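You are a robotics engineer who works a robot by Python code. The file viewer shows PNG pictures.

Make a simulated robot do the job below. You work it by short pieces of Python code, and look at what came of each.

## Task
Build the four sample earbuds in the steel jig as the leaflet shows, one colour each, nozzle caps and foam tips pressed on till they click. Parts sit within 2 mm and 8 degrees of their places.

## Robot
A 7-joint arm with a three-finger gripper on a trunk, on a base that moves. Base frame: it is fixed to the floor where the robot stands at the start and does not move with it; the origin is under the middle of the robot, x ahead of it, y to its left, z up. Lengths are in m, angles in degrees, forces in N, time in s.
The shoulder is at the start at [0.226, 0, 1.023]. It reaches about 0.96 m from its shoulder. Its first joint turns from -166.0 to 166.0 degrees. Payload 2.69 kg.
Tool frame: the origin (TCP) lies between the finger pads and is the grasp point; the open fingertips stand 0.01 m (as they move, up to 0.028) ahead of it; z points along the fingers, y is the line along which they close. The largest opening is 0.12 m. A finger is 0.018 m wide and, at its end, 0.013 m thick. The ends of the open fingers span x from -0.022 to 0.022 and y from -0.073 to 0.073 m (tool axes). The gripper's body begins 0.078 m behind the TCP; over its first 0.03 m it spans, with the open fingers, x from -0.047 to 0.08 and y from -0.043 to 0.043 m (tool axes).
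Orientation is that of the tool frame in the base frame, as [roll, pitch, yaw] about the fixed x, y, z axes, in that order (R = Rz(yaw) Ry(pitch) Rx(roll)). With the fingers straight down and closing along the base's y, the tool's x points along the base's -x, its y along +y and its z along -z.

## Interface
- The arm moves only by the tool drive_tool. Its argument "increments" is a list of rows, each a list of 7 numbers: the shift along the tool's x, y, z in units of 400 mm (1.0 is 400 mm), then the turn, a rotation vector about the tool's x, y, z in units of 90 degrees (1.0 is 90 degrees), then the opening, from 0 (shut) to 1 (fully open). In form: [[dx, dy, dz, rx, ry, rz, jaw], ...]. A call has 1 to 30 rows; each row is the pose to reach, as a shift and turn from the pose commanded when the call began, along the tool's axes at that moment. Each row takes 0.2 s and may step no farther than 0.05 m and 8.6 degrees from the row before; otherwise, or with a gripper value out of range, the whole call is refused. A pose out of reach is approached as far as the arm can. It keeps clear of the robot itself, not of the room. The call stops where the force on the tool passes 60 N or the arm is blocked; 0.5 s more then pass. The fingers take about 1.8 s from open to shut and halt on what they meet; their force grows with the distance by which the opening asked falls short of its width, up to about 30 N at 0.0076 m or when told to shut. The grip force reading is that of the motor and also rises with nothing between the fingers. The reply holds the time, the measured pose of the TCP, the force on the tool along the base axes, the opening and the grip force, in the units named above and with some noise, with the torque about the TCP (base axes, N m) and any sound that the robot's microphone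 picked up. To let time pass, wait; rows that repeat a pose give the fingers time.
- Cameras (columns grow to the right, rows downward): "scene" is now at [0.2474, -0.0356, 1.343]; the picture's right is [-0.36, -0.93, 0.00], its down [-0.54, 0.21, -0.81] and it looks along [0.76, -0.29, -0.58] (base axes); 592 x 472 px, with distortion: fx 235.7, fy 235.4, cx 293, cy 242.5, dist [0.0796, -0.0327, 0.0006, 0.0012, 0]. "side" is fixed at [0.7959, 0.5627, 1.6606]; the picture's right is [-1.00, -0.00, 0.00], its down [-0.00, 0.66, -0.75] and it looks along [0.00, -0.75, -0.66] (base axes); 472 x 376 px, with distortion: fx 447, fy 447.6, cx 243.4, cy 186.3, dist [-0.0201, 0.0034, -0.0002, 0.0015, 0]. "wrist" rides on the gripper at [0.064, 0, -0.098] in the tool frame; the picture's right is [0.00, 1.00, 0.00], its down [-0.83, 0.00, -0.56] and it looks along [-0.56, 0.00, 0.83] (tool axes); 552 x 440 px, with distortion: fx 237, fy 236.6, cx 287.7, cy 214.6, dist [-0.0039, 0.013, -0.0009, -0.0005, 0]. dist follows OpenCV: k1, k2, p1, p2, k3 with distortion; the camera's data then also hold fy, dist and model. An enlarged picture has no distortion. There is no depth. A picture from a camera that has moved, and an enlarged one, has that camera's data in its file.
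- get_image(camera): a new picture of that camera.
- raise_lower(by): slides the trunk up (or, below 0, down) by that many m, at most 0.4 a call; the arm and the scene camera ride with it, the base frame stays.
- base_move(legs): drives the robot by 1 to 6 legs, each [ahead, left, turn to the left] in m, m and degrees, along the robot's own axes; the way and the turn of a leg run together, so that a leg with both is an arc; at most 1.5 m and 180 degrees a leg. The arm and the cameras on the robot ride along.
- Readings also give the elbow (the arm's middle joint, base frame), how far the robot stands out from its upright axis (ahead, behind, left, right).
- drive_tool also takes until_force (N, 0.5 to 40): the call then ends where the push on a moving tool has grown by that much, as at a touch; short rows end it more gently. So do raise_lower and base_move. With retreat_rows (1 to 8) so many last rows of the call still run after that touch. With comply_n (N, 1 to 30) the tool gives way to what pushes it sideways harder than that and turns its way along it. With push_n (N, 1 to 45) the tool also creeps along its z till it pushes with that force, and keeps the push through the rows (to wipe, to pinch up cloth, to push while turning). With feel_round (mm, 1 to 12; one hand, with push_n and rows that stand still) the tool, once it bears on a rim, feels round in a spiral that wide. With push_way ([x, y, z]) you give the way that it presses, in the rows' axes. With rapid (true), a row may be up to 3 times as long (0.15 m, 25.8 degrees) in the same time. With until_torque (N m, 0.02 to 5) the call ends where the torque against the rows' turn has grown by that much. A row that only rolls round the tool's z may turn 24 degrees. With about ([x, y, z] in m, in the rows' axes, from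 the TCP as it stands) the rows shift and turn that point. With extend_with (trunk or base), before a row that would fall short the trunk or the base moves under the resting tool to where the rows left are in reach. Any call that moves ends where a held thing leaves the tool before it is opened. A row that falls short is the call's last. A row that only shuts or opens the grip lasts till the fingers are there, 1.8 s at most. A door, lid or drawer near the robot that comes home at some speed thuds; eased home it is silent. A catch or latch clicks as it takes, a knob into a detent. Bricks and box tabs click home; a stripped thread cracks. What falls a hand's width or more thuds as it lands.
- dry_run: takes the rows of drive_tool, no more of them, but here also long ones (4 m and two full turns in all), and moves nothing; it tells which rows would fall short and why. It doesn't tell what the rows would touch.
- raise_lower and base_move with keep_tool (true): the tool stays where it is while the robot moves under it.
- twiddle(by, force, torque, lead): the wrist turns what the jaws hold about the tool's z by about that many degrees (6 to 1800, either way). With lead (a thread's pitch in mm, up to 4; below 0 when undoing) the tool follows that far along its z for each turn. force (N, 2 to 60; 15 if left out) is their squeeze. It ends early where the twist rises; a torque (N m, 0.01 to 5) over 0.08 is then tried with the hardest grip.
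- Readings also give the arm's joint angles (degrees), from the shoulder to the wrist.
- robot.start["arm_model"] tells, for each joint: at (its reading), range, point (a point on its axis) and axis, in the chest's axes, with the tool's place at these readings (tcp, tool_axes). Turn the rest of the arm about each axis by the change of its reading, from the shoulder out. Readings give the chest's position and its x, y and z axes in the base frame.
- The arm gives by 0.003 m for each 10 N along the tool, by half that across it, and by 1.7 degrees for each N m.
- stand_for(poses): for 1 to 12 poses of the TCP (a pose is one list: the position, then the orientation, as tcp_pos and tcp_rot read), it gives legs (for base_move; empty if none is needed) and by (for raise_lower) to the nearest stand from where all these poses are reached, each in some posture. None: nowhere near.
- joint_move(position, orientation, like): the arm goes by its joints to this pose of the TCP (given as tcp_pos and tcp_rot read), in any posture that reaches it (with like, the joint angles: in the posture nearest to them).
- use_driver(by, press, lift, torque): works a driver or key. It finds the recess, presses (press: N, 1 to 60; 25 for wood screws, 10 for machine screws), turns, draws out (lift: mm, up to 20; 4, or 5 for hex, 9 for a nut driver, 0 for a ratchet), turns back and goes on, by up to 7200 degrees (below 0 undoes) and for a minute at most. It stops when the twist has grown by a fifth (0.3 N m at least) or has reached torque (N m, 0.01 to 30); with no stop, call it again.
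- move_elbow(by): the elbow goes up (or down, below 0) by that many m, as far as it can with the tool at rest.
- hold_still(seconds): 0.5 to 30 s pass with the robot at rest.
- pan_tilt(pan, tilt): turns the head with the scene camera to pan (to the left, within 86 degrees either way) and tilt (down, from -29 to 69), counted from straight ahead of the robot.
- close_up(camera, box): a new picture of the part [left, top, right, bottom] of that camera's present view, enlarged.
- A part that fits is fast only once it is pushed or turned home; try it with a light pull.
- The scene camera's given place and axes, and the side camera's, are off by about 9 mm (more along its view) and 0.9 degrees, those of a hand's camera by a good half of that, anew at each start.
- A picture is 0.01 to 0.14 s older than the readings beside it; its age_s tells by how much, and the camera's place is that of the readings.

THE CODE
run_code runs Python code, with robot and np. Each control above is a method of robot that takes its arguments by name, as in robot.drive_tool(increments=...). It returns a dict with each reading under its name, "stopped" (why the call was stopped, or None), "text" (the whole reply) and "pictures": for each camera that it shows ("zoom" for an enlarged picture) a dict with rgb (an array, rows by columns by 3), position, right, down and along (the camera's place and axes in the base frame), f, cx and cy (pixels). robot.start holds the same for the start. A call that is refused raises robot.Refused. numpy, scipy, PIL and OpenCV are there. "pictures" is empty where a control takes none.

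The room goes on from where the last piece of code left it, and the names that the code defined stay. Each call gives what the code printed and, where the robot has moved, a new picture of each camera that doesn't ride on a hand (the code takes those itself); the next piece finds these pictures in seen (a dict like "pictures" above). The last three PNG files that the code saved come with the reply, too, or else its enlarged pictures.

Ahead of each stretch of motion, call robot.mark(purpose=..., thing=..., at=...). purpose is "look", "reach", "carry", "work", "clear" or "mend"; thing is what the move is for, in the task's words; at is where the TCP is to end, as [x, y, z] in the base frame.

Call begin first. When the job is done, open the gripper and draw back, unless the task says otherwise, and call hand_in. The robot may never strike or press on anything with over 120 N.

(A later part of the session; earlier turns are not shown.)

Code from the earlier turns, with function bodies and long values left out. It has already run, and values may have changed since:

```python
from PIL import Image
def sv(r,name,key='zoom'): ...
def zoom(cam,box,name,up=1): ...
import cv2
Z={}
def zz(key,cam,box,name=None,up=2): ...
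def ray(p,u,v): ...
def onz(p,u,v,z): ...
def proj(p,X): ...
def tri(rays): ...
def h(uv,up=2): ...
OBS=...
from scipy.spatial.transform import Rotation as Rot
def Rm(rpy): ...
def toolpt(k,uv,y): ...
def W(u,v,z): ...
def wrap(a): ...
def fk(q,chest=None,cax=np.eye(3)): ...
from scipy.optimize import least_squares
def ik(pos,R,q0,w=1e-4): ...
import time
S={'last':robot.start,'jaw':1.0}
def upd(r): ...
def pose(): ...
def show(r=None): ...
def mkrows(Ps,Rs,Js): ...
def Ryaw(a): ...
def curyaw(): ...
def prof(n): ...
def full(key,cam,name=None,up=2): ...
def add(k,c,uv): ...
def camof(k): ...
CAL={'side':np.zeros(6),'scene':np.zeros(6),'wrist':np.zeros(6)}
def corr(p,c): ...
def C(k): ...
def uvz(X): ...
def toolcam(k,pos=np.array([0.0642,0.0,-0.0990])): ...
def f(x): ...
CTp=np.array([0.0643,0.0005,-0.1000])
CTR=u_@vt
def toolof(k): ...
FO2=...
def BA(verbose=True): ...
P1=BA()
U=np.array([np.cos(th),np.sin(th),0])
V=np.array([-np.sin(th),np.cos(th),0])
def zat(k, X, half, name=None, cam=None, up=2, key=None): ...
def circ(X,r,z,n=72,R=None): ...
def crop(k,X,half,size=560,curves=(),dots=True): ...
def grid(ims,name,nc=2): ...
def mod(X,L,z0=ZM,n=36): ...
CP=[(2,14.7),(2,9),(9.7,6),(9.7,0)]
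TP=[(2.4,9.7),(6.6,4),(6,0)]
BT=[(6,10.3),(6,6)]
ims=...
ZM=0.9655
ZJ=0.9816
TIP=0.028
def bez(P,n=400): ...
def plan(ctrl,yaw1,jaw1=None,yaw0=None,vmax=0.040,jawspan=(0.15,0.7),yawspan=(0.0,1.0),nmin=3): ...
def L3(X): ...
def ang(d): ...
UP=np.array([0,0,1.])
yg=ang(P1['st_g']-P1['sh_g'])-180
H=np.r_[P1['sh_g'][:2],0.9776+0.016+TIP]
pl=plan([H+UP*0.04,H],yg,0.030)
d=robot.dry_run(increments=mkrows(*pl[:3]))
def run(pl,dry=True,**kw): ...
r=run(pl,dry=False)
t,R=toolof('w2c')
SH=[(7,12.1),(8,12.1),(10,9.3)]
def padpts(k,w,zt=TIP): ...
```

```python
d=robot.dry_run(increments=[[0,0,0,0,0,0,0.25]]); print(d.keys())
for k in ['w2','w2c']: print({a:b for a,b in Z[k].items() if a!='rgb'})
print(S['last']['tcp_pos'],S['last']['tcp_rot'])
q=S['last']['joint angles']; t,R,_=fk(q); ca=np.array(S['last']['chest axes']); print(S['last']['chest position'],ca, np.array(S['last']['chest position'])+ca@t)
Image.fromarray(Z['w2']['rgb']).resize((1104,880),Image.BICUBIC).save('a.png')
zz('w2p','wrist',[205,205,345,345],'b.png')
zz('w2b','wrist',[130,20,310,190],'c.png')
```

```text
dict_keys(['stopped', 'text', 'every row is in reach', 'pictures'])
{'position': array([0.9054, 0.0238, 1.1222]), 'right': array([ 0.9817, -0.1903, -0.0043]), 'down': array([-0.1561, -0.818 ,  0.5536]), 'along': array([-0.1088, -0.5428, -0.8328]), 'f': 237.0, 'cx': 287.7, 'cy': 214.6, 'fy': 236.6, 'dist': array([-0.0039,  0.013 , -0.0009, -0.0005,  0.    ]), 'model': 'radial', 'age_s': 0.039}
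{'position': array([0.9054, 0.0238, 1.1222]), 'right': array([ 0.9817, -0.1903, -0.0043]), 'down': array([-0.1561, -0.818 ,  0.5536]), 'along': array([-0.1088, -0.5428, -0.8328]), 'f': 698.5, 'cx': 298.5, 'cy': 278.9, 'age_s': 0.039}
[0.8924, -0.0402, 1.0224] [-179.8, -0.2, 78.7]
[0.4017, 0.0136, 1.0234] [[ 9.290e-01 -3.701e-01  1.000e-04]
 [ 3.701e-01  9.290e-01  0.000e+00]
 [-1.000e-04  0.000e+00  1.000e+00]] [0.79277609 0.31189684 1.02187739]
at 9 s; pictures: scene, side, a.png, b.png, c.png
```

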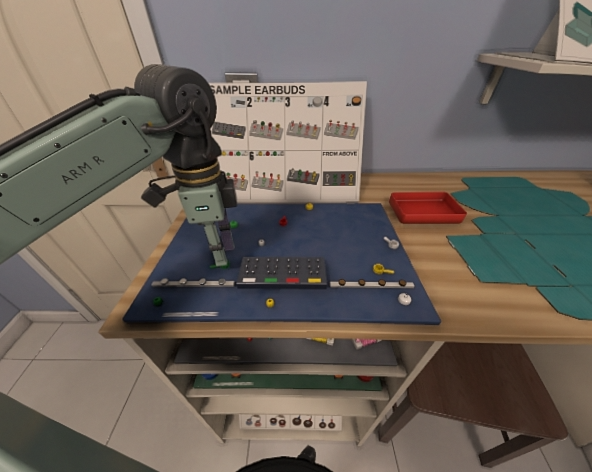

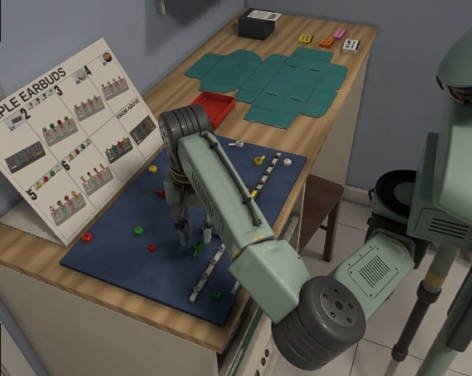

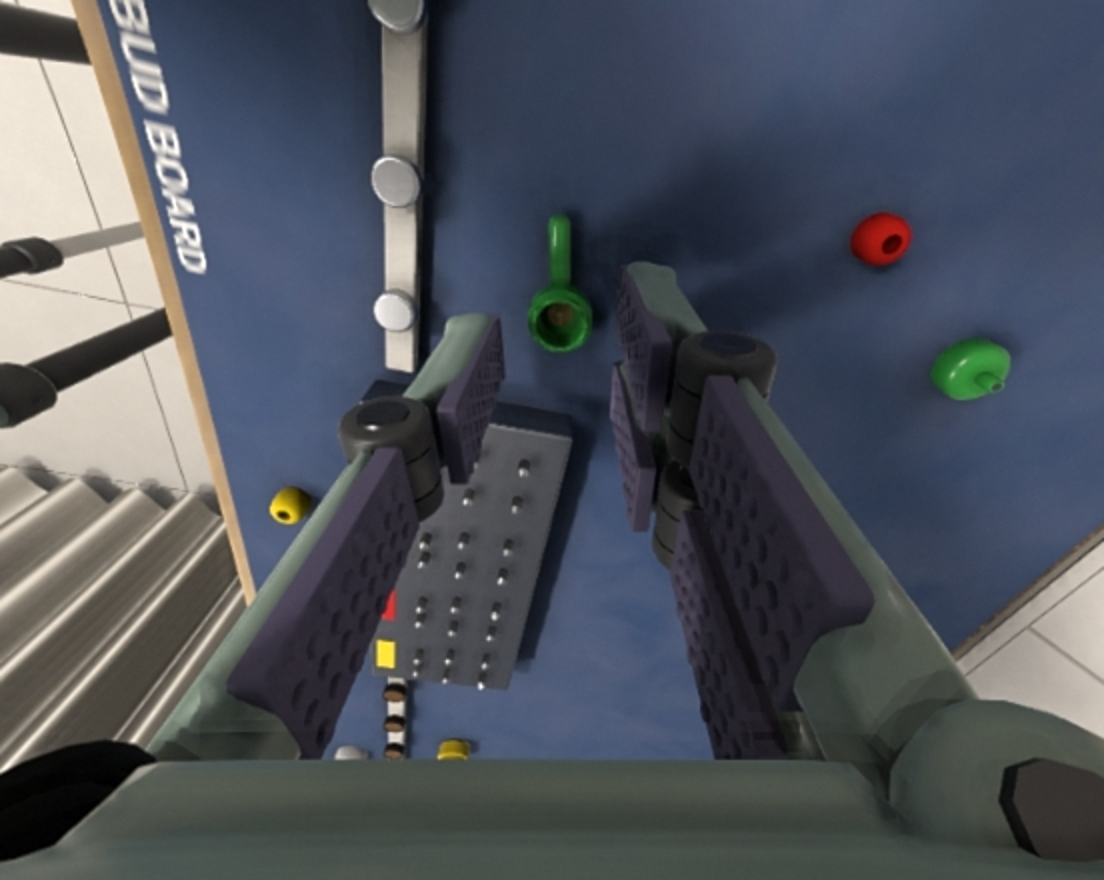

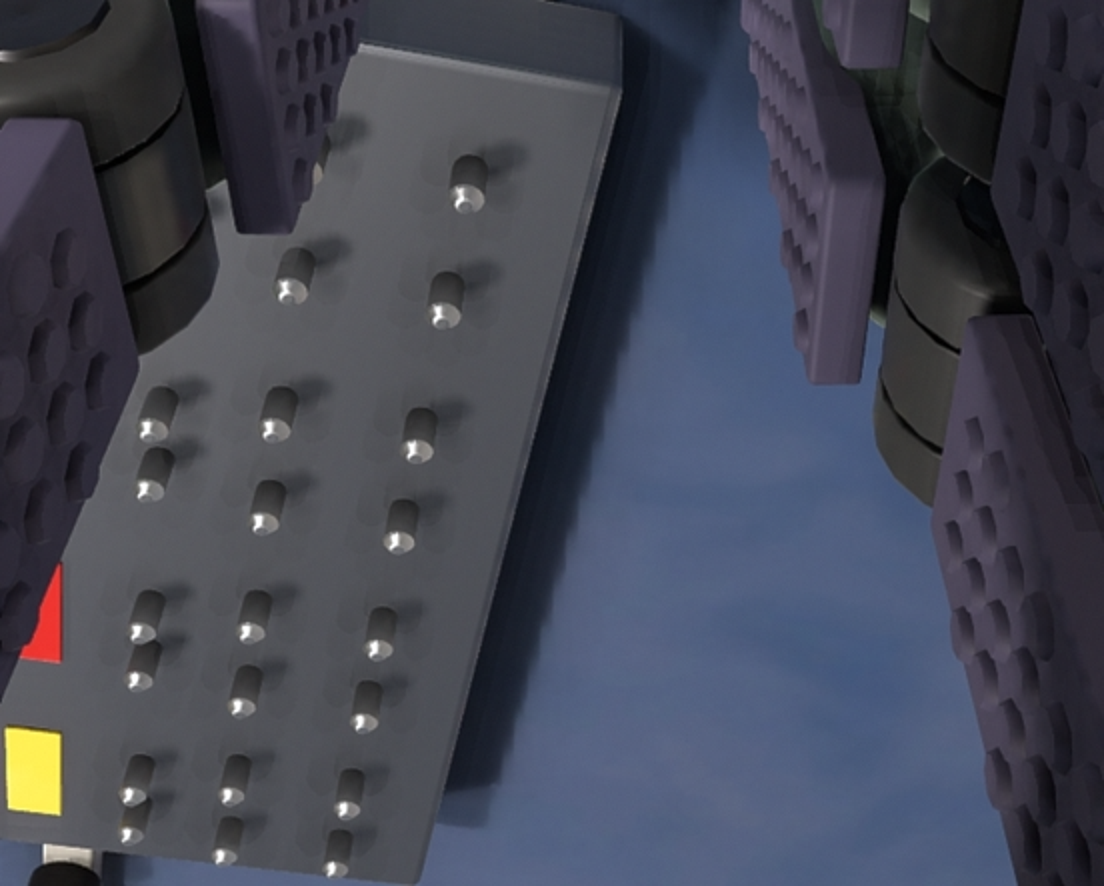

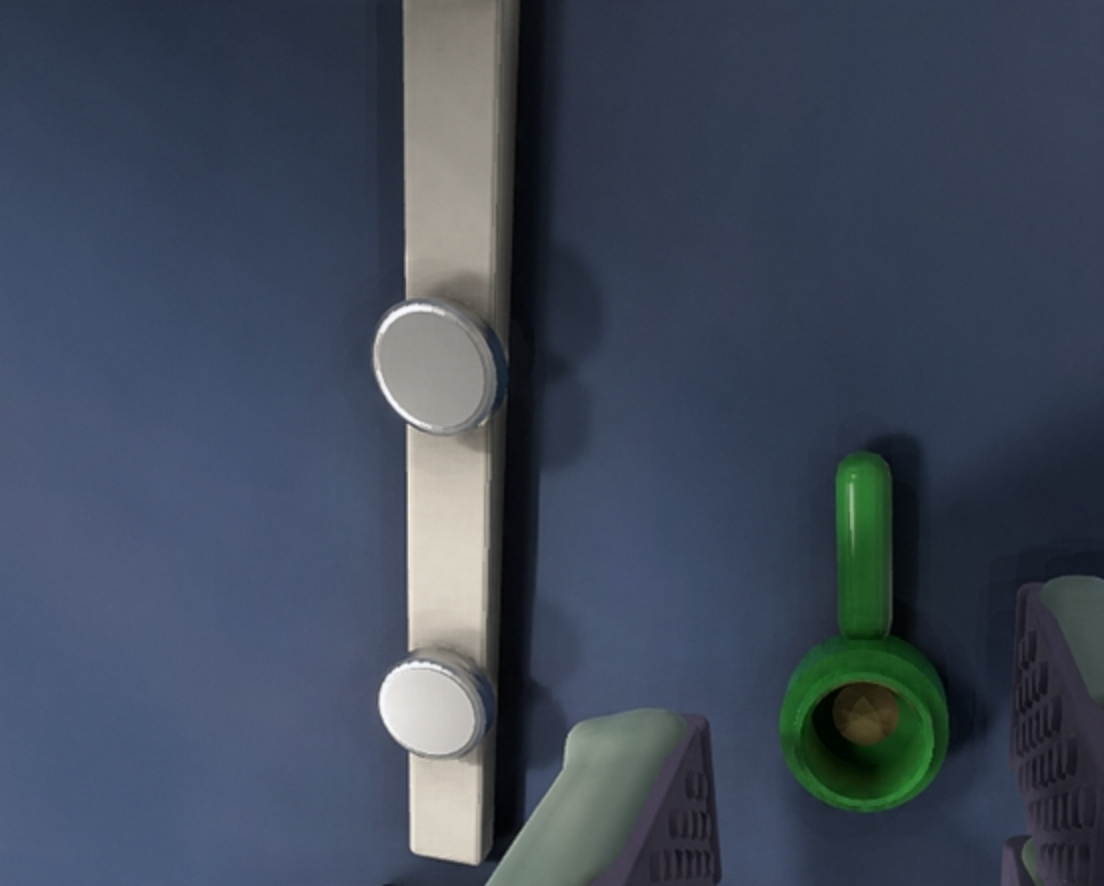

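```python
from scipy.ndimage import map_coordinates, gaussian_filter
from scipy.spatial import ConvexHull
from scipy.optimize import minimize
for i,uv in {0:(466,204),1:(443,321),3:(289,297),6:(416,456),7:(398,546),8:(274,434),9:(263,527),10:(151,435),11:(148,494),12:(378,654),13:(364,726),14:(251,636),15:(240,710),16:(142,636),17:(139,685),18:(347,813),19:(335,873),20:(231,799),21:(224,859),22:(132,799),23:(130,838)}.items(): add('pin%d'%i,'w2p',uv)
add('bat2','w2b',(433,367)); add('bat3','w2b',(428,710)); add('sh_g','w2c',(553,251)); add('st_g','w2b',(862,477))
add('tip_r','w2',(891,243)); add('cap_g','w2',(997,385)); add('tip_y','w2',(283,515))
add('lab3_0','w2p',(61,731)); add('lab3_1','w2p',(61,815)); add('lab3_2','w2p',(9,810)); add('lab3_3','w2p',(5,727)); add('lab2_1','w2p',(61,662)); add('lab2_0','w2p',(61,565))
FO2+= [('s2c','w2c',(718,369),-22,1,2),('s2c','w2c',(607,382),-4,1,2)]
WID=[0.12,0.0357,0.0296]
ST={}
def stof(k):
    p=Z[k]; return None if camof(k)=='side' else (camof(k),)+tuple(np.round(p['position'],4))
def C(k):
    p=Z[k]; s=stof(k)
    if s in ST: p=corr(p,ST[s])
    return corr(p,CAL[camof(k)])
def toolof(k,st=None):
    p=corr(Z[k],ST.get(stof(k),np.zeros(6)) if st is None else st); Rc=np.stack([p['right'],p['down'],p['along']],1); R=Rc@CTR.T; return p['position']-R@CTp,R
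def BA():
    names=[k for k in OBS if len(OBS[k])>=2]
    X0=np.array([tri([ray(C(c),*h(uv)) for c,uv in OBS[k]])[0] for k in names])
    byc={}
    for i,k in enumerate(names):
        for c,uv in OBS[k]: byc.setdefault(c,[]).append((i,h(uv),0.3 if k.startswith(('st_','jig')) else 0.6 if k.startswith('pin') else 1.))
    groups=[[i for i,k in enumerate(names) if k.startswith(g)] for g in ('cap_','sh_','tip_','bat','drv','pin','lab')]
    allk=list(set(list(byc)+[o[0] for o in FO2]+[o[1] for o in FO2]))
    sts=sorted(set(stof(k) for k in allk if stof(k))); ns=len(sts); n0=19+6*ns
    def f(x):
        cal={'side':x[:6],'scene':x[6:12],'wrist':x[12:18]}; X=x[n0:].reshape(-1,3); res=[]; st=dict(zip(sts,x[19:n0].reshape(-1,6)))
        pc={c:corr(corr(Z[c],st[stof(c)]) if stof(c) else Z[c],cal[camof(c)]) for c in allk}
        for c,L in byc.items():
            res.append(((proj(pc[c],X[[l[0] for l in L]])-np.array([l[1] for l in L]))*np.array([l[2] for l in L])[:,None]/0.6).ravel())
        for g in groups: res.append((X[g,2]-X[g,2].mean())/0.0002)
        res.append(x[:6]/[.007,.007,.014,.012,.012,.012]);res.append(x[6:12]/[.007,.007,.014,.012,.012,.012]);res.append(x[12:18]/[.004,.004,.008,.007,.007,.007])
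        for s_ in sts: res.append(st[s_]/[.0004,.0004,.0004,.001,.001,.001])
        TO={k:toolof(k,st[stof(k)]) for k in set(o[1] for o in FO2)}
        for c,tk,uv,xx,sg,j in FO2:
            t,R=TO[tk]; Xt=np.array([xx/1000,sg*(WID[j]/2),[0.010,x[18],x[18]][j]])
            res.append((proj(pc[c],t+R@Xt)[0]-h(uv))/1.2)
        return np.concatenate(res)
    s=least_squares(f,np.r_[CAL['side'],CAL['scene'],CAL['wrist'],0.028,np.concatenate([ST.get(k,np.zeros(6)) for k in sts]),X0.ravel()],x_scale=0.001,loss='soft_l1',max_nfev=15)
    x=s.x; CAL['side'],CAL['scene'],CAL['wrist']=x[:6],x[6:12],x[12:18]; ST.update(zip(sts,x[19:n0].reshape(-1,6)))
    cov=np.linalg.inv(s.jac.T@s.jac); sd=np.sqrt(np.diag(cov))
    print('rms',np.sqrt(np.mean(s.fun**2)),'tipz',x[18])
    for i,k in enumerate(CAL): print(k,np.round(CAL[k][:3]*1000,1),np.round(np.degrees(CAL[k][3:]),2),'sd',np.round(sd[6*i:6*i+3]*1000,1),np.round(np.degrees(sd[6*i+3:6*i+6]),2))
    for k in sts: print(k[0],np.round(k[1:],3),np.round(ST[k][:3]*1000,2),np.round(np.degrees(ST[k][3:]),2))
    return dict(zip(names,x[n0:].reshape(-1,3)))
t0=time.time(); P1=BA(); print(time.time()-t0)
pins=np.array([P1['pin%d'%i] for i in range(24)]); d=pins[18:24].mean(0)-pins[0:6].mean(0); print(np.degrees(np.arctan2(d[1],d[0]))+90,np.linalg.norm(d)/3)
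for k,X in P1.items():
    if not k.startswith(('lab','pin')): print(k,np.round(uvz(X)*1000,1))
for i in range(4): print('nest',i,np.round(uvz(pins[6*i:6*i+4].mean(0))*1000,1))
print(np.round(uvz(P1['lab0_0'])*1000,1))
q=S['last']['joint angles']; t,R,_=fk(q); ca=np.array(S['last']['chest axes']); print(np.array(S['last']['chest position'])+ca.T@t, pose()[0],toolof('w2')[0],toolof('w2',np.zeros(6))[0])
```

```text
rms 0.5980528075208101 tipz 0.028131816096173514
side [ 0.9  1.1 -2.7] [-0.07 -0.13  0.22] sd [1.8 1.8 1.9] [0.1  0.11 0.08]
scene [ 8.3 -2.  21.5] [ 0.79 -0.36  0.57] sd [1.2 0.8 1.1] [0.09 0.1  0.08]
wrist [ 3.6  3.9 15.1] [-0.05  0.11 -0.21] sd [0.2 0.2 0.2] [0.08 0.1  0.07]
scene [ 0.247 -0.036  1.343] [ 0.37 -0.05  0.13] [0.03 0.   0.02]
scene [ 0.517 -0.033  1.332] [-0.08  0.12 -0.02] [-0.02 -0.02 -0.01]
scene [ 0.517 -0.033  1.332] [-0.19 -0.07 -0.1 ] [-0.    0.01 -0.01]
wrist [0.427 0.171 1.1  ] [ 0.  0. -0.] [-0. -0.  0.]
wrist [0.746 0.059 1.186] [ 1.04  0.04 -0.15] [-0.02  0.02 -0.01]
wrist [0.905 0.024 1.122] [-0.03  0.26  0.56] [ 0.01 -0.01  0.04]
26.210937976837158
-22.867218596263157 0.039964936589205344
cap_r [1059.8  382.7  981.5]
cap_g [971.6 323.9 981.4]
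cap_y [1053.5  134.7  981.3]
cap_w [758.3 -19.9 981.5]
sh_r [978.4 201.7 977.6]
sh_g [835.8 313.1 977.5]
sh_y [825.6   7.3 977.7]
sh_w [898.3 -42.7 977.7]
tip_r [919.2 354.6 976.5]
tip_g [747.9 406.5 976.7]
tip_y [745.2 212.4 976.4]
tip_w [903.  246.5 976.4]
bat0 [787.4 410.8 977.3]
bat1 [787.4 377.2 977.3]
bat2 [787.5 341.3 977.2]
bat3 [787.4 306.1 977.3]
drv0 [788.2  83.3 976.9]
drv1 [788.3  47.3 976.9]
drv2 [788.5  11.4 976.8]
drv3 [788.6 -24.5 976.9]
st_r [1005.5  199.9  969.1]
st_g [830.  339.  969.7]
st_y [819.7 -18.5 969.6]
st_w [922.  -31.9 969.8]
jigA [778.3 275.3 981.4]
jigB [779.1 111.7 981.5]
jigC [847.3 112.2 981.1]
jigD [846.8 276.4 981.2]
jigA0 [778.  276.1 967.3]
nest 0 [824.8 254.1 987.6]
nest 1 [824.9 214.3 987.5]
nest 2 [825.  174.3 987.5]
nest 3 [825.2 134.3 987.6]
[789.6 265.1 982.4]
[ 0.89076292 -0.03873766  1.02197213] [ 0.8924 -0.0402  1.0224] [ 0.89184743 -0.03931732  1.02169946] [ 0.89199559 -0.0388252   1.0220344 ]
at 9 s; pictures: none, as the robot has not moved
```

```python
HD=-22.87; th=np.radians(HD);U=np.array([np.cos(th),np.sin(th),0]);V=np.array([-np.sin(th),np.cos(th),0]); YAW0=180+HD
# profiles (r,z) in mm over the part's bottom; 'c' = drawn circles, 's' = outline
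MOD={'sh':dict(s=[(9,0.2),(10,1.5),(10,9.2),(8,12)],c=[(7,12)],top=12),
     'bat':dict(s=[(5.6,0),(6,.4),(6,4.4),(5.6,4.8)],c=[(5.3,4.8)],top=4.8),
     'drv':dict(s=[(6,0),(6,4.5)],c=[(5.2,4.5)],top=4.5),
     'cap':dict(s=[(9.8,0),(10,1),(10,6.5),(9,8.3),(6,9.5)],c=[(1.5,15.8),(2.2,15.8)],top=15.8),
     'tip':dict(s=[(5.8,0),(6.6,2),(6.75,5),(6.2,8),(4.8,10.3),(3,11)],c=[(2.4,11)],top=11)}
def edges(p,m,X,Rax=np.eye(3),n=96):
    a=np.linspace(0,2*np.pi,n,endpoint=False); out=[]
    def ring(r,z): return X+(np.stack([r*np.cos(a),r*np.sin(a),np.full(n,z)],1)/1000)@Rax.T
    for r,z in m['c']:
        q=proj(p,ring(r,z)); tg=np.roll(q,-1,0)-np.roll(q,1,0); nn=np.stack([tg[:,1],-tg[:,0]],1); out.append((q,nn/np.linalg.norm(nn,axis=1)[:,None]))
    if m.get('s'):
        q=proj(p,np.vstack([ring(r,z) for r,z in m['s']])); hq=q[ConvexHull(q).vertices]; hq=np.vstack([hq,hq[:1]])
        L=np.r_[0,np.cumsum(np.linalg.norm(np.diff(hq,axis=0),axis=1))]; s=np.linspace(0,L[-1],n,endpoint=False)
        q=np.stack([np.interp(s,L,hq[:,0]),np.interp(s,L,hq[:,1])],1); tg=np.roll(q,-1,0)-np.roll(q,1,0); nn=np.stack([tg[:,1],-tg[:,0]],1); out.append((q,nn/np.linalg.norm(nn,axis=1)[:,None]))
    return np.vstack([o[0] for o in out]),np.vstack([o[1] for o in out])
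def grads(p,sig):
    im=np.sqrt(p['rgb'].astype(float)+8)*16
    return [gaussian_filter(im[...,c],sig,order=(0,1)) for c in range(3)],[gaussian_filter(im[...,c],sig,order=(1,0)) for c in range(3)]
def score(G,q,nn):
    s=0
    for gx,gy in zip(*G): s=s+(map_coordinates(gx,[q[:,1],q[:,0]],order=1)*nn[:,0]+map_coordinates(gy,[q[:,1],q[:,0]],order=1)*nn[:,1])**2
    return np.mean(np.minimum(s,40**2)**0.3)
def fit(k,m,X0,rng=0.003,Rax=np.eye(3),free=None,p=None):
    p=p or C(k); m=MOD[m] if isinstance(m,str) else m; G=grads(p,1.2)
    q0,nn=edges(p,m,X0,Rax); c0=proj(p,X0)[0]; best=(-1,None)
    for dx in np.arange(-rng,rng+1e-6,0.00025):
        for dy in np.arange(-rng,rng+1e-6,0.00025):
            X=X0+[dx,dy,0]; s=score(G,q0+proj(p,X)[0]-c0,nn)
            if s>best[0]: best=(s,X)
    G=grads(p,0.9)
    nd=3 if free else 2
    def f(d): return -score(G,*edges(p,m,best[1]+np.r_[d,0][:3]/1000,Rax))
    r=minimize(f,np.zeros(nd),method='Nelder-Mead',options=dict(initial_simplex=np.vstack([np.zeros(nd),0.2*np.eye(nd)]),xatol=0.01,fatol=1e-4))
    return best[1]+np.r_[r.x,0][:3]/1000,-r.fun
def overlay(k,items,X,half,size=560,p=None):
    p=p or C(k); uv=proj(p,X)[0]; hw=half*p['f']/((X-p['position'])@p['along']); sc=size/(2*hw)
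    M=np.array([[sc,0,size/2-sc*uv[0]],[0,sc,size/2-sc*uv[1]]])
    im=cv2.warpAffine(np.ascontiguousarray(p['rgb']),M,(size,size),flags=cv2.INTER_CUBIC)
    im=(255*(im/255.)**0.75).astype('uint8')
    cols=[(255,0,255),(0,255,255),(255,255,255),(255,128,0)]
    for i,it in enumerate(items):
        q=proj(p,it) if isinstance(it,np.ndarray) else edges(p,MOD[it[0]] if isinstance(it[0],str) else it[0],it[1],*it[2:3],n=40)[0]
        for a in q*sc+M[:,2]: cv2.circle(im,(int(round(a[0]*16)),int(round(a[1]*16))),20,cols[i%4],-1,cv2.LINE_AA,4)
    return im
def stemdir(k,X,a0,zs=0.004,rng=10):
    # X: bottom centre of the shell; fits the two sides of the stem
    p=C(k); G=grads(p,1.0); best=(-1,0)
    for a in np.arange(a0-rng,a0+rng,0.2):
        d=np.cos(np.radians(a))*U+np.sin(np.radians(a))*V; A=X+UP*zs+np.linspace(0.014,0.026,25)[:,None]*d
        w=np.cross(d,A-p['position']); w/=np.linalg.norm(w,axis=1)[:,None]
        for rr in (0.0028,0.0029,0.003):
            q=np.vstack([proj(p,A+rr*w),proj(p,A-rr*w)]); tg=q[24]-q[0]; nn=np.tile(np.array([tg[1],-tg[0]])/np.linalg.norm(tg),(50,1))
            s=score(G,q,nn)
            if s>best[0]: best=(s,a,np.vstack([A+rr*w,A-rr*w])[::3])
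    return best[1],best[2]
ZM=0.9656
X,s=fit('w2b','sh',np.r_[P1['sh_g'][:2],ZM]); a,sp=stemdir('w2b',X,101.5); print(np.round(uvz(X)*1000,2),s,a)
X2,s=fit('w2c','sh',np.r_[P1['sh_g'][:2],ZM]); print(np.round(uvz(X2)*1000,2),s)
t,R=toolof('w2c'); print('tool',np.round(uvz(t)*1000,2),ang(R[:,0]),'shell in tool',np.round(R.T@(X2-t)*1000,2))
grid([overlay('w2b',[('sh',X),sp],X+UP*.006+V*0.008,0.026),overlay('w2c',[('sh',X2)],X+UP*.006,0.016)],'a.png')
```

```text
[836.41 310.44 965.6 ] 4.715813976706814 101.10000000000014
[836.38 310.41 965.6 ] 4.788352259369355
tool [ 837.02  310.38 1021.7 ] 101.64537917547935 shell in tool [ 0.   -0.36 56.1 ]
at 9 s; pictures: a.png
```

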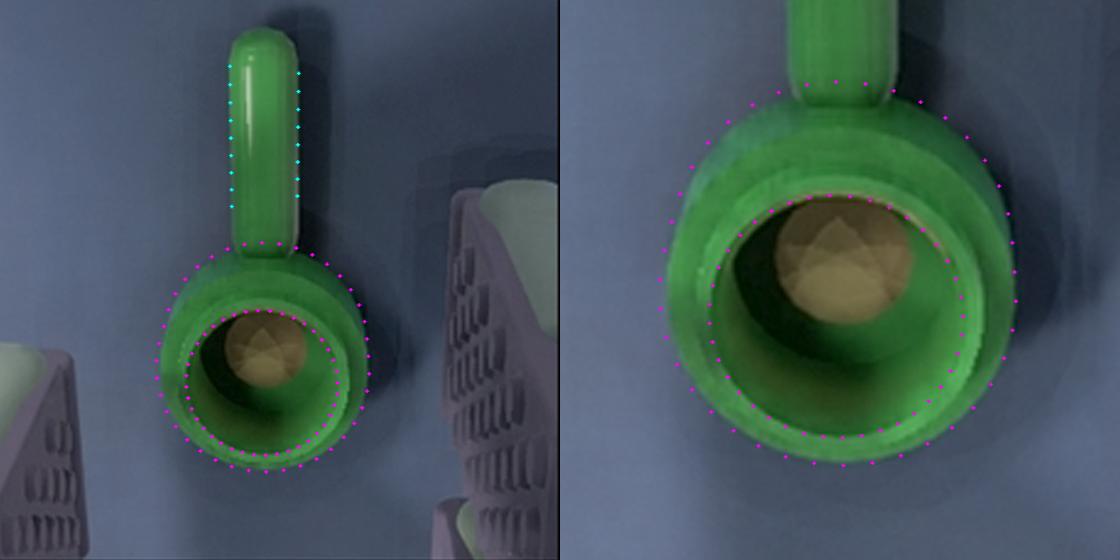

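```python
def step(dw,dyaw=0.,jaw=None,n=None,level=True,vmax=0.010,latfirst=True,**kw):
    # small shift dw (base axes) from where the hand is; sideways part first
    p0,R0=pose(); dw=np.array(dw,float); n=n or max(2,int(np.ceil(1.25*np.linalg.norm(dw)/vmax))); s=prof(n)
    j=S['jaw'] if jaw is None else jaw/0.12
    rv=np.array([0,0,np.radians(dyaw)])+(S.get('tiltfix',np.zeros(3)) if level else 0); S['tiltfix']=np.zeros(3)
    Ps=[];Rs=[]
    for x in s:
        l=min(1,x*2) if latfirst else x
        Ps.append(p0+np.r_[dw[:2]*l,dw[2]*x]); Rs.append(Rot.from_rotvec(rv*l).as_matrix()@R0)
    r=upd(robot.drive_tool(increments=mkrows(Ps,Rs,[j]*n),**kw)); S['jaw']=j; S['yaw']+=dyaw; show(r); return r
def jaw(w):
    r=upd(robot.drive_tool(increments=[[0,0,0,0,0,0,w/0.12]])); S['jaw']=w/0.12; show(r); return r
def tipcentre(k,off=(0,0),zt=TIP):
    t,R=toolof(k); return t+R@np.array([off[0],off[1],zt]),R
c,R=tipcentre('w2c',(0,0.0004)); dw=X2+UP*0.0052-c; print(np.round(uvz(dw)*1000,2))
step(dw,dyaw=-0.5)
zz('w3','wrist',[225,130,335,240],'a.png')
t,R=toolof('w3'); print(np.round(uvz(t)*1000,2))
X3,s=fit('w3','sh',X2); print(np.round(uvz(X3)*1000,2),np.round(R.T@(X3-t)*1000,2))
zat('s2',X2+UP*0.008,0.03,'b.png',key='s3c')
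```

```text
[ -0.89  -0.1  -22.9 ]
t 9.7 uvz [0.8357 0.3102 0.9978] rot [-179.8, -0.3, 78.3] F [-0.1, -0.1, -0.3] T [-0.02, 0.01, 0.0] w 0.0296 gf 0.0 stop None ["joints allow a turn about the tool's z of: [130.0, -40.0]"]
[835.72 309.69 998.28]
[835.86 309.89 965.6 ] [ 0.05  0.31 32.68]
at 10 s; pictures: scene, side, a.png, b.png
```

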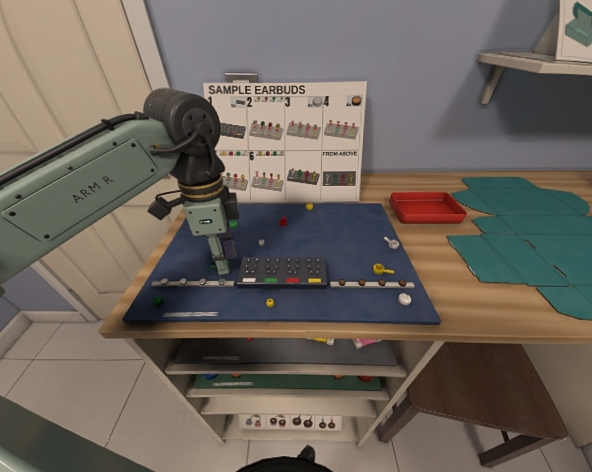

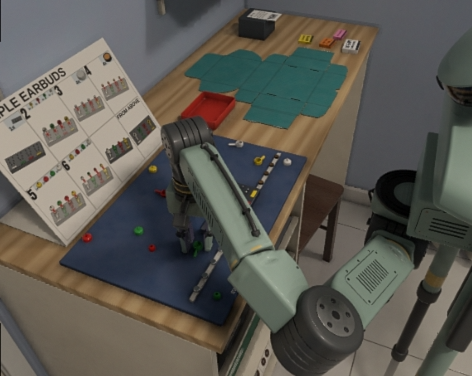

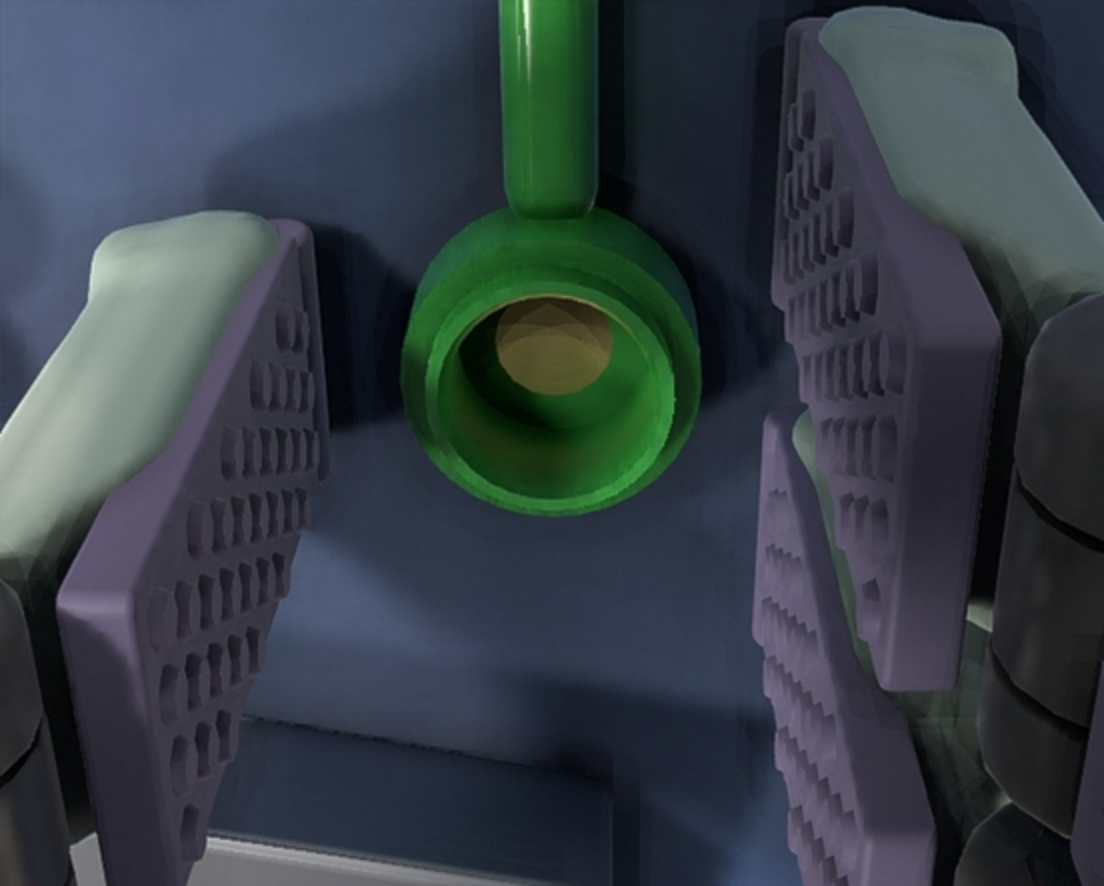

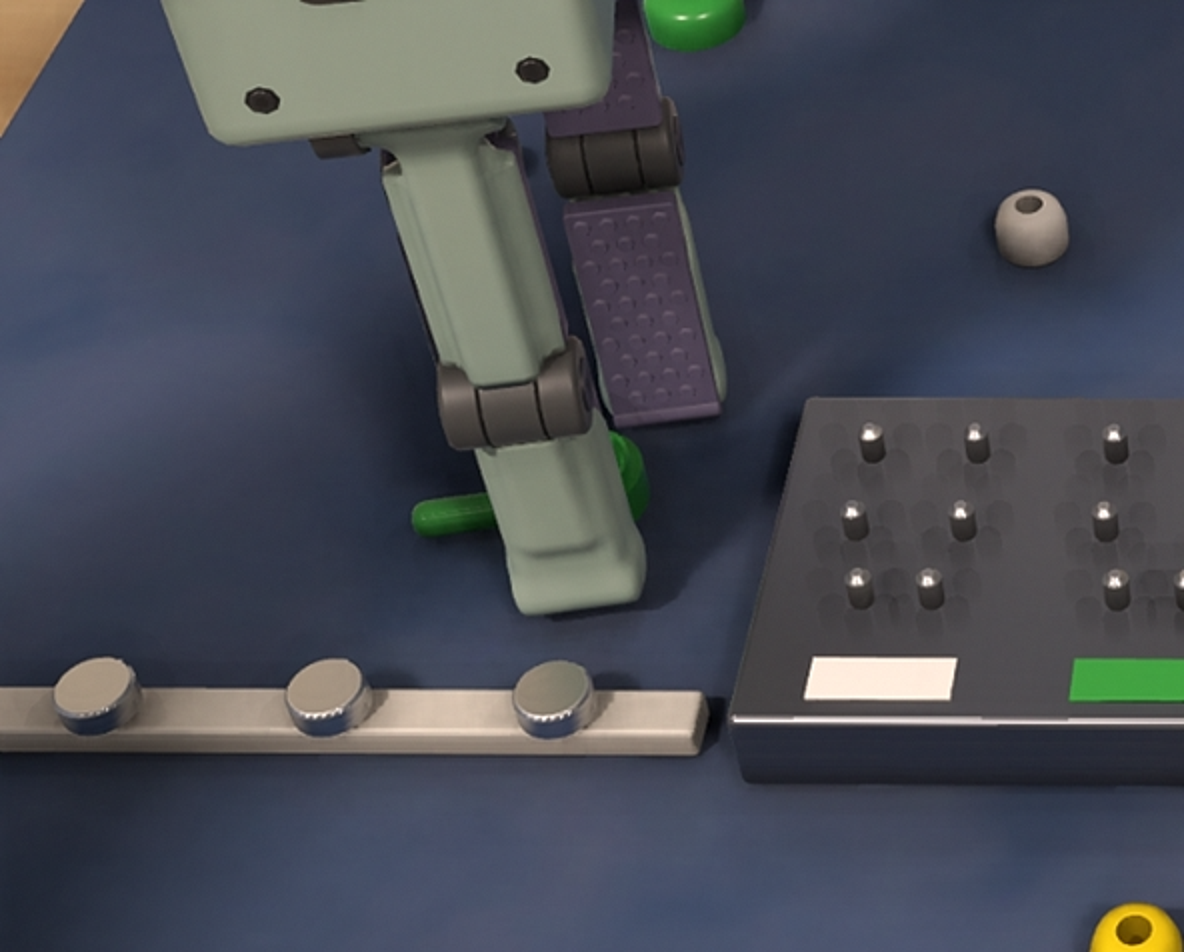

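```python
jaw(0.015)
time.sleep(0.4)
zz('w4','wrist',[225,130,335,240],'a.png')
t,R=toolof('w4'); print(np.round(uvz(t)*1000,2))
X4,s=fit('w4','sh',X3); print(np.round(uvz(X4)*1000,2),np.round(R.T@(X4-t)*1000,2))
grid([overlay('w4',[('sh',X4),padpts('w4',S['last']['grip_width'])],X4+UP*.006,0.026,size=900)],'b.png',1)
```

```text
t 10.7 uvz [0.8357 0.3102 0.9977] rot [-179.8, -0.3, 78.3] F [0.4, 0.2, 0.6] T [0.01, 0.02, 0.0] w 0.0188 gf 11.7 stop None ['mean force: [0.07, -0.25, -0.18]', "joints allow a turn about the tool's z of: [130.0, -40.0]"]
[835.73 309.71 998.17]
[836.18 309.9  965.6 ] [-2.000e-02  6.100e-01  3.257e+01]
at 11 s; pictures: scene, side, a.png, b.png
```

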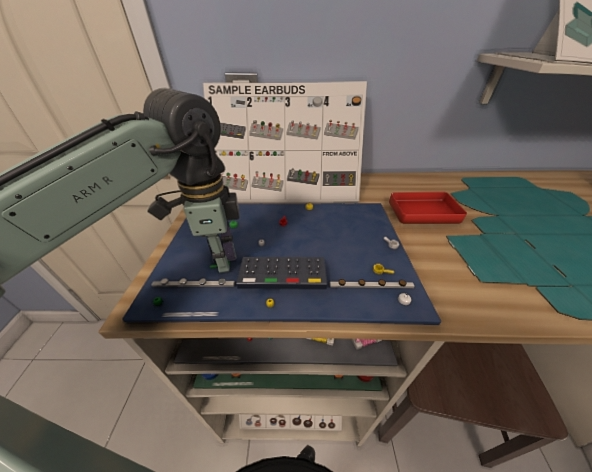

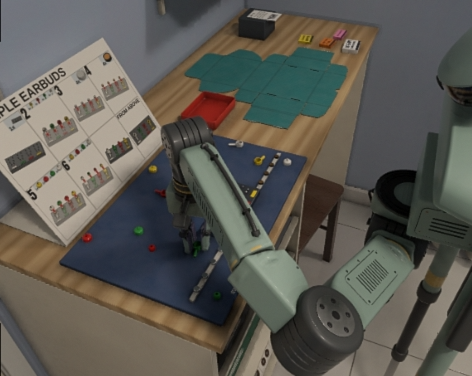

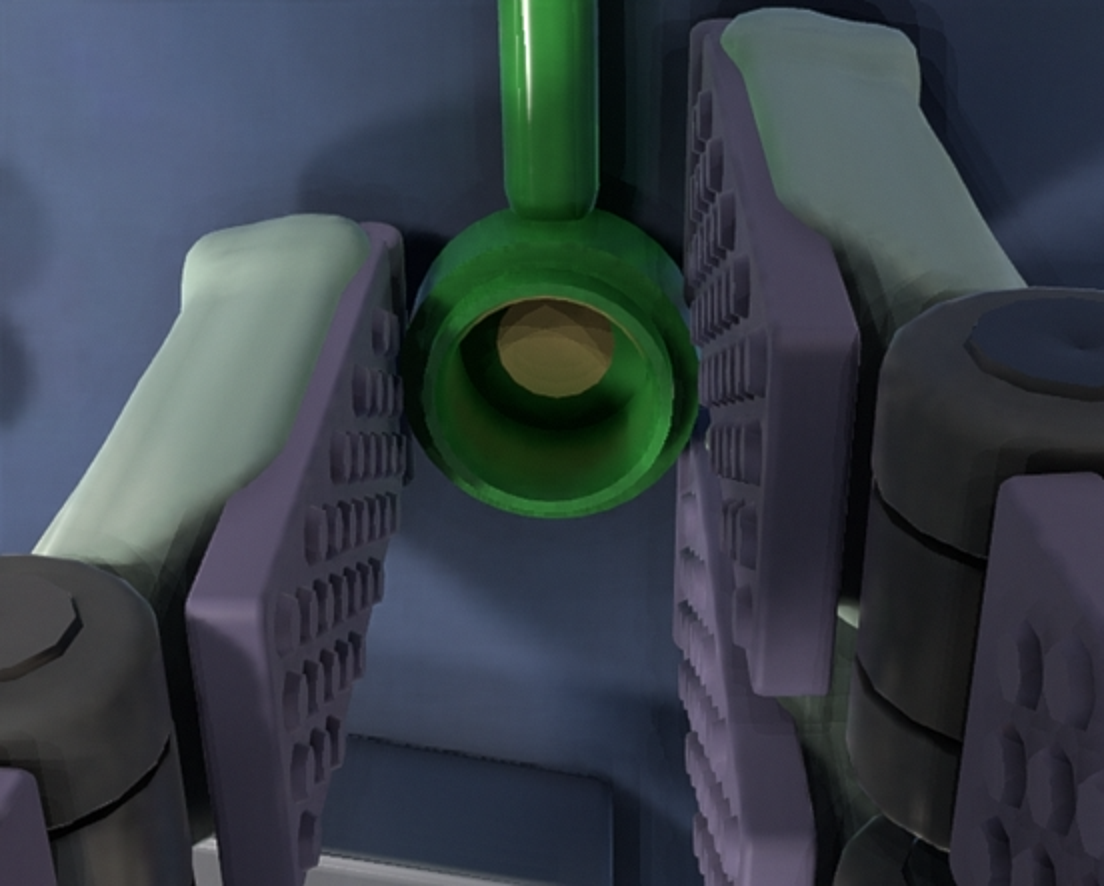

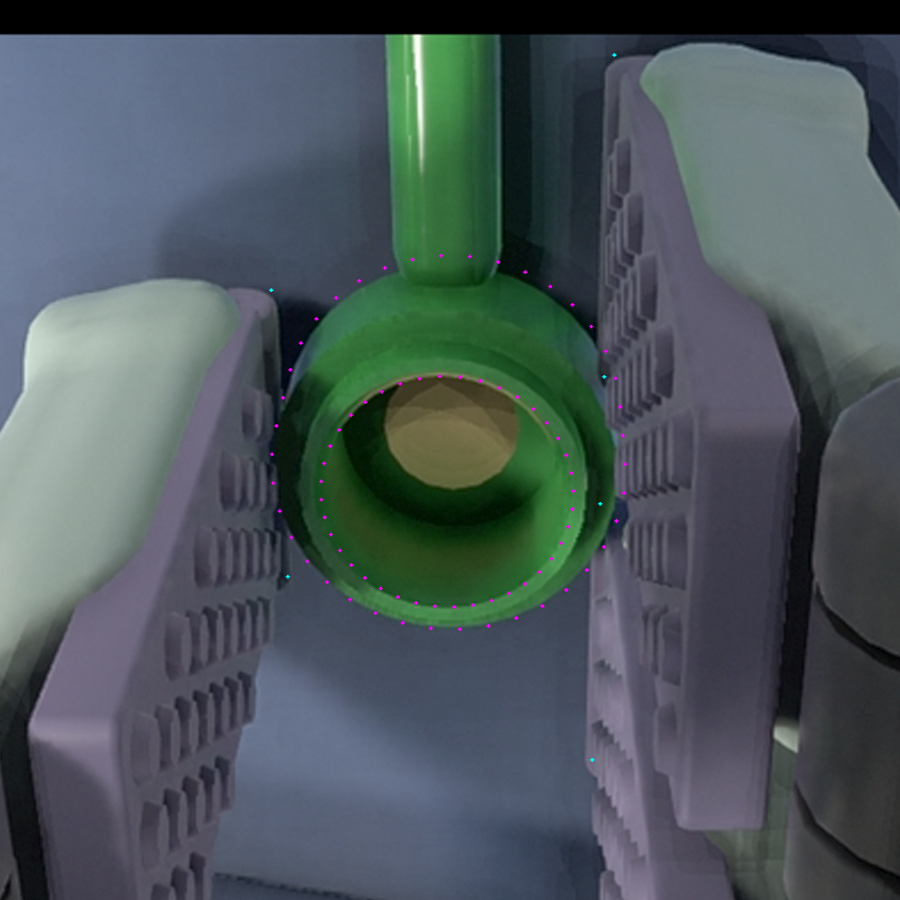

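```python
labs=np.array([[P1['lab%d_%d'%(i,j)] for j in range(4)] for i in range(4)])
JO=np.r_[pins.reshape(4,6,3)[:,:4].mean((0,1))[:2],ZJ]
print(np.round(uvz(JO)*1000,2)); print(np.round(np.array([[uvz(x-JO) for x in l] for l in labs])*1000,1).tolist())
COL={'w':0,'g':1,'r':2,'y':3}
def nest(c): return JO+V*(0.06-0.04*COL[c])
INH=np.array([0,0.0005,0.0326])
def tcp_for(Xbottom,inh,yaw=0): return Xbottom-Ryaw(yaw)@inh
p0=pose()[0]; H=tcp_for(nest('g')+UP*0.012,INH)
robot.mark(purpose='carry',thing='green earbud shell',at=L3(H-UP*0.011))
pl=plan([p0+UP*0.05,p0+UP*0.06,H+UP*0.03,H],0.0,yawspan=(0.15,0.95)); print(len(pl[0]),np.round([uvz(x) for x in pl[0]],3).tolist())
run(pl); time.sleep(0.5)
full('w5','wrist','a.png'); zz('w5c','wrist',[205,60,375,240],'b.png'); zz('w5l','wrist',[60,40,400,200])
t,R=toolof('w5c'); print(np.round(uvz(t-H)*1000,2),ang(-R[:,0]),np.round(uvz(R[:,2]),4))
zat('s2',nest('g')+UP*0.008,0.03,'c.png',key='s5c')
```

```text
[825.55 191.71 981.6 ]
[[[-35.2, 71.0, 0.8], [-35.3, 49.0, 0.9], [-43.0, 48.8, 0.9], [-42.8, 71.0, 0.8]], [[-35.1, 30.9, 0.9], [-35.3, 9.0, 1.0], [-42.9, 8.8, 0.8], [-42.9, 30.8, 0.8]], [[-35.0, -9.0, 0.8], [-35.0, -30.9, 0.9], [-42.9, -31.1, 0.9], [-42.8, -9.1, 0.7]], [[-35.0, -48.9, 0.8], [-35.0, -71.0, 0.9], [-42.9, -71.2, 0.9], [-43.0, -49.0, 0.8]]]
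15 [[0.836, 0.31, 1.004], [0.836, 0.31, 1.012], [0.836, 0.309, 1.021], [0.835, 0.307, 1.031], [0.835, 0.302, 1.039], [0.834, 0.294, 1.045], [0.833, 0.283, 1.048], [0.832, 0.271, 1.05], [0.83, 0.258, 1.05], [0.829, 0.245, 1.048], [0.828, 0.233, 1.045], [0.827, 0.224, 1.041], [0.826, 0.216, 1.037], [0.826, 0.212, 1.031], [0.826, 0.211, 1.026]]
t 14.4 uvz [0.825  0.2105 1.0277] rot [180.0, 0.2, 156.9] F [0.3, 0.0, 0.8] T [0.03, 0.0, -0.01] w 0.0188 gf 11.7 stop None ["joints allow a turn about the tool's z of: [230.0, -10.0]"]
[ 0.44 -2.14  1.15] -0.3331178931497656 [ 0.0039 -0.0037 -1.    ]
at 14 s; pictures: scene, side, a.png, b.png, c.png
```

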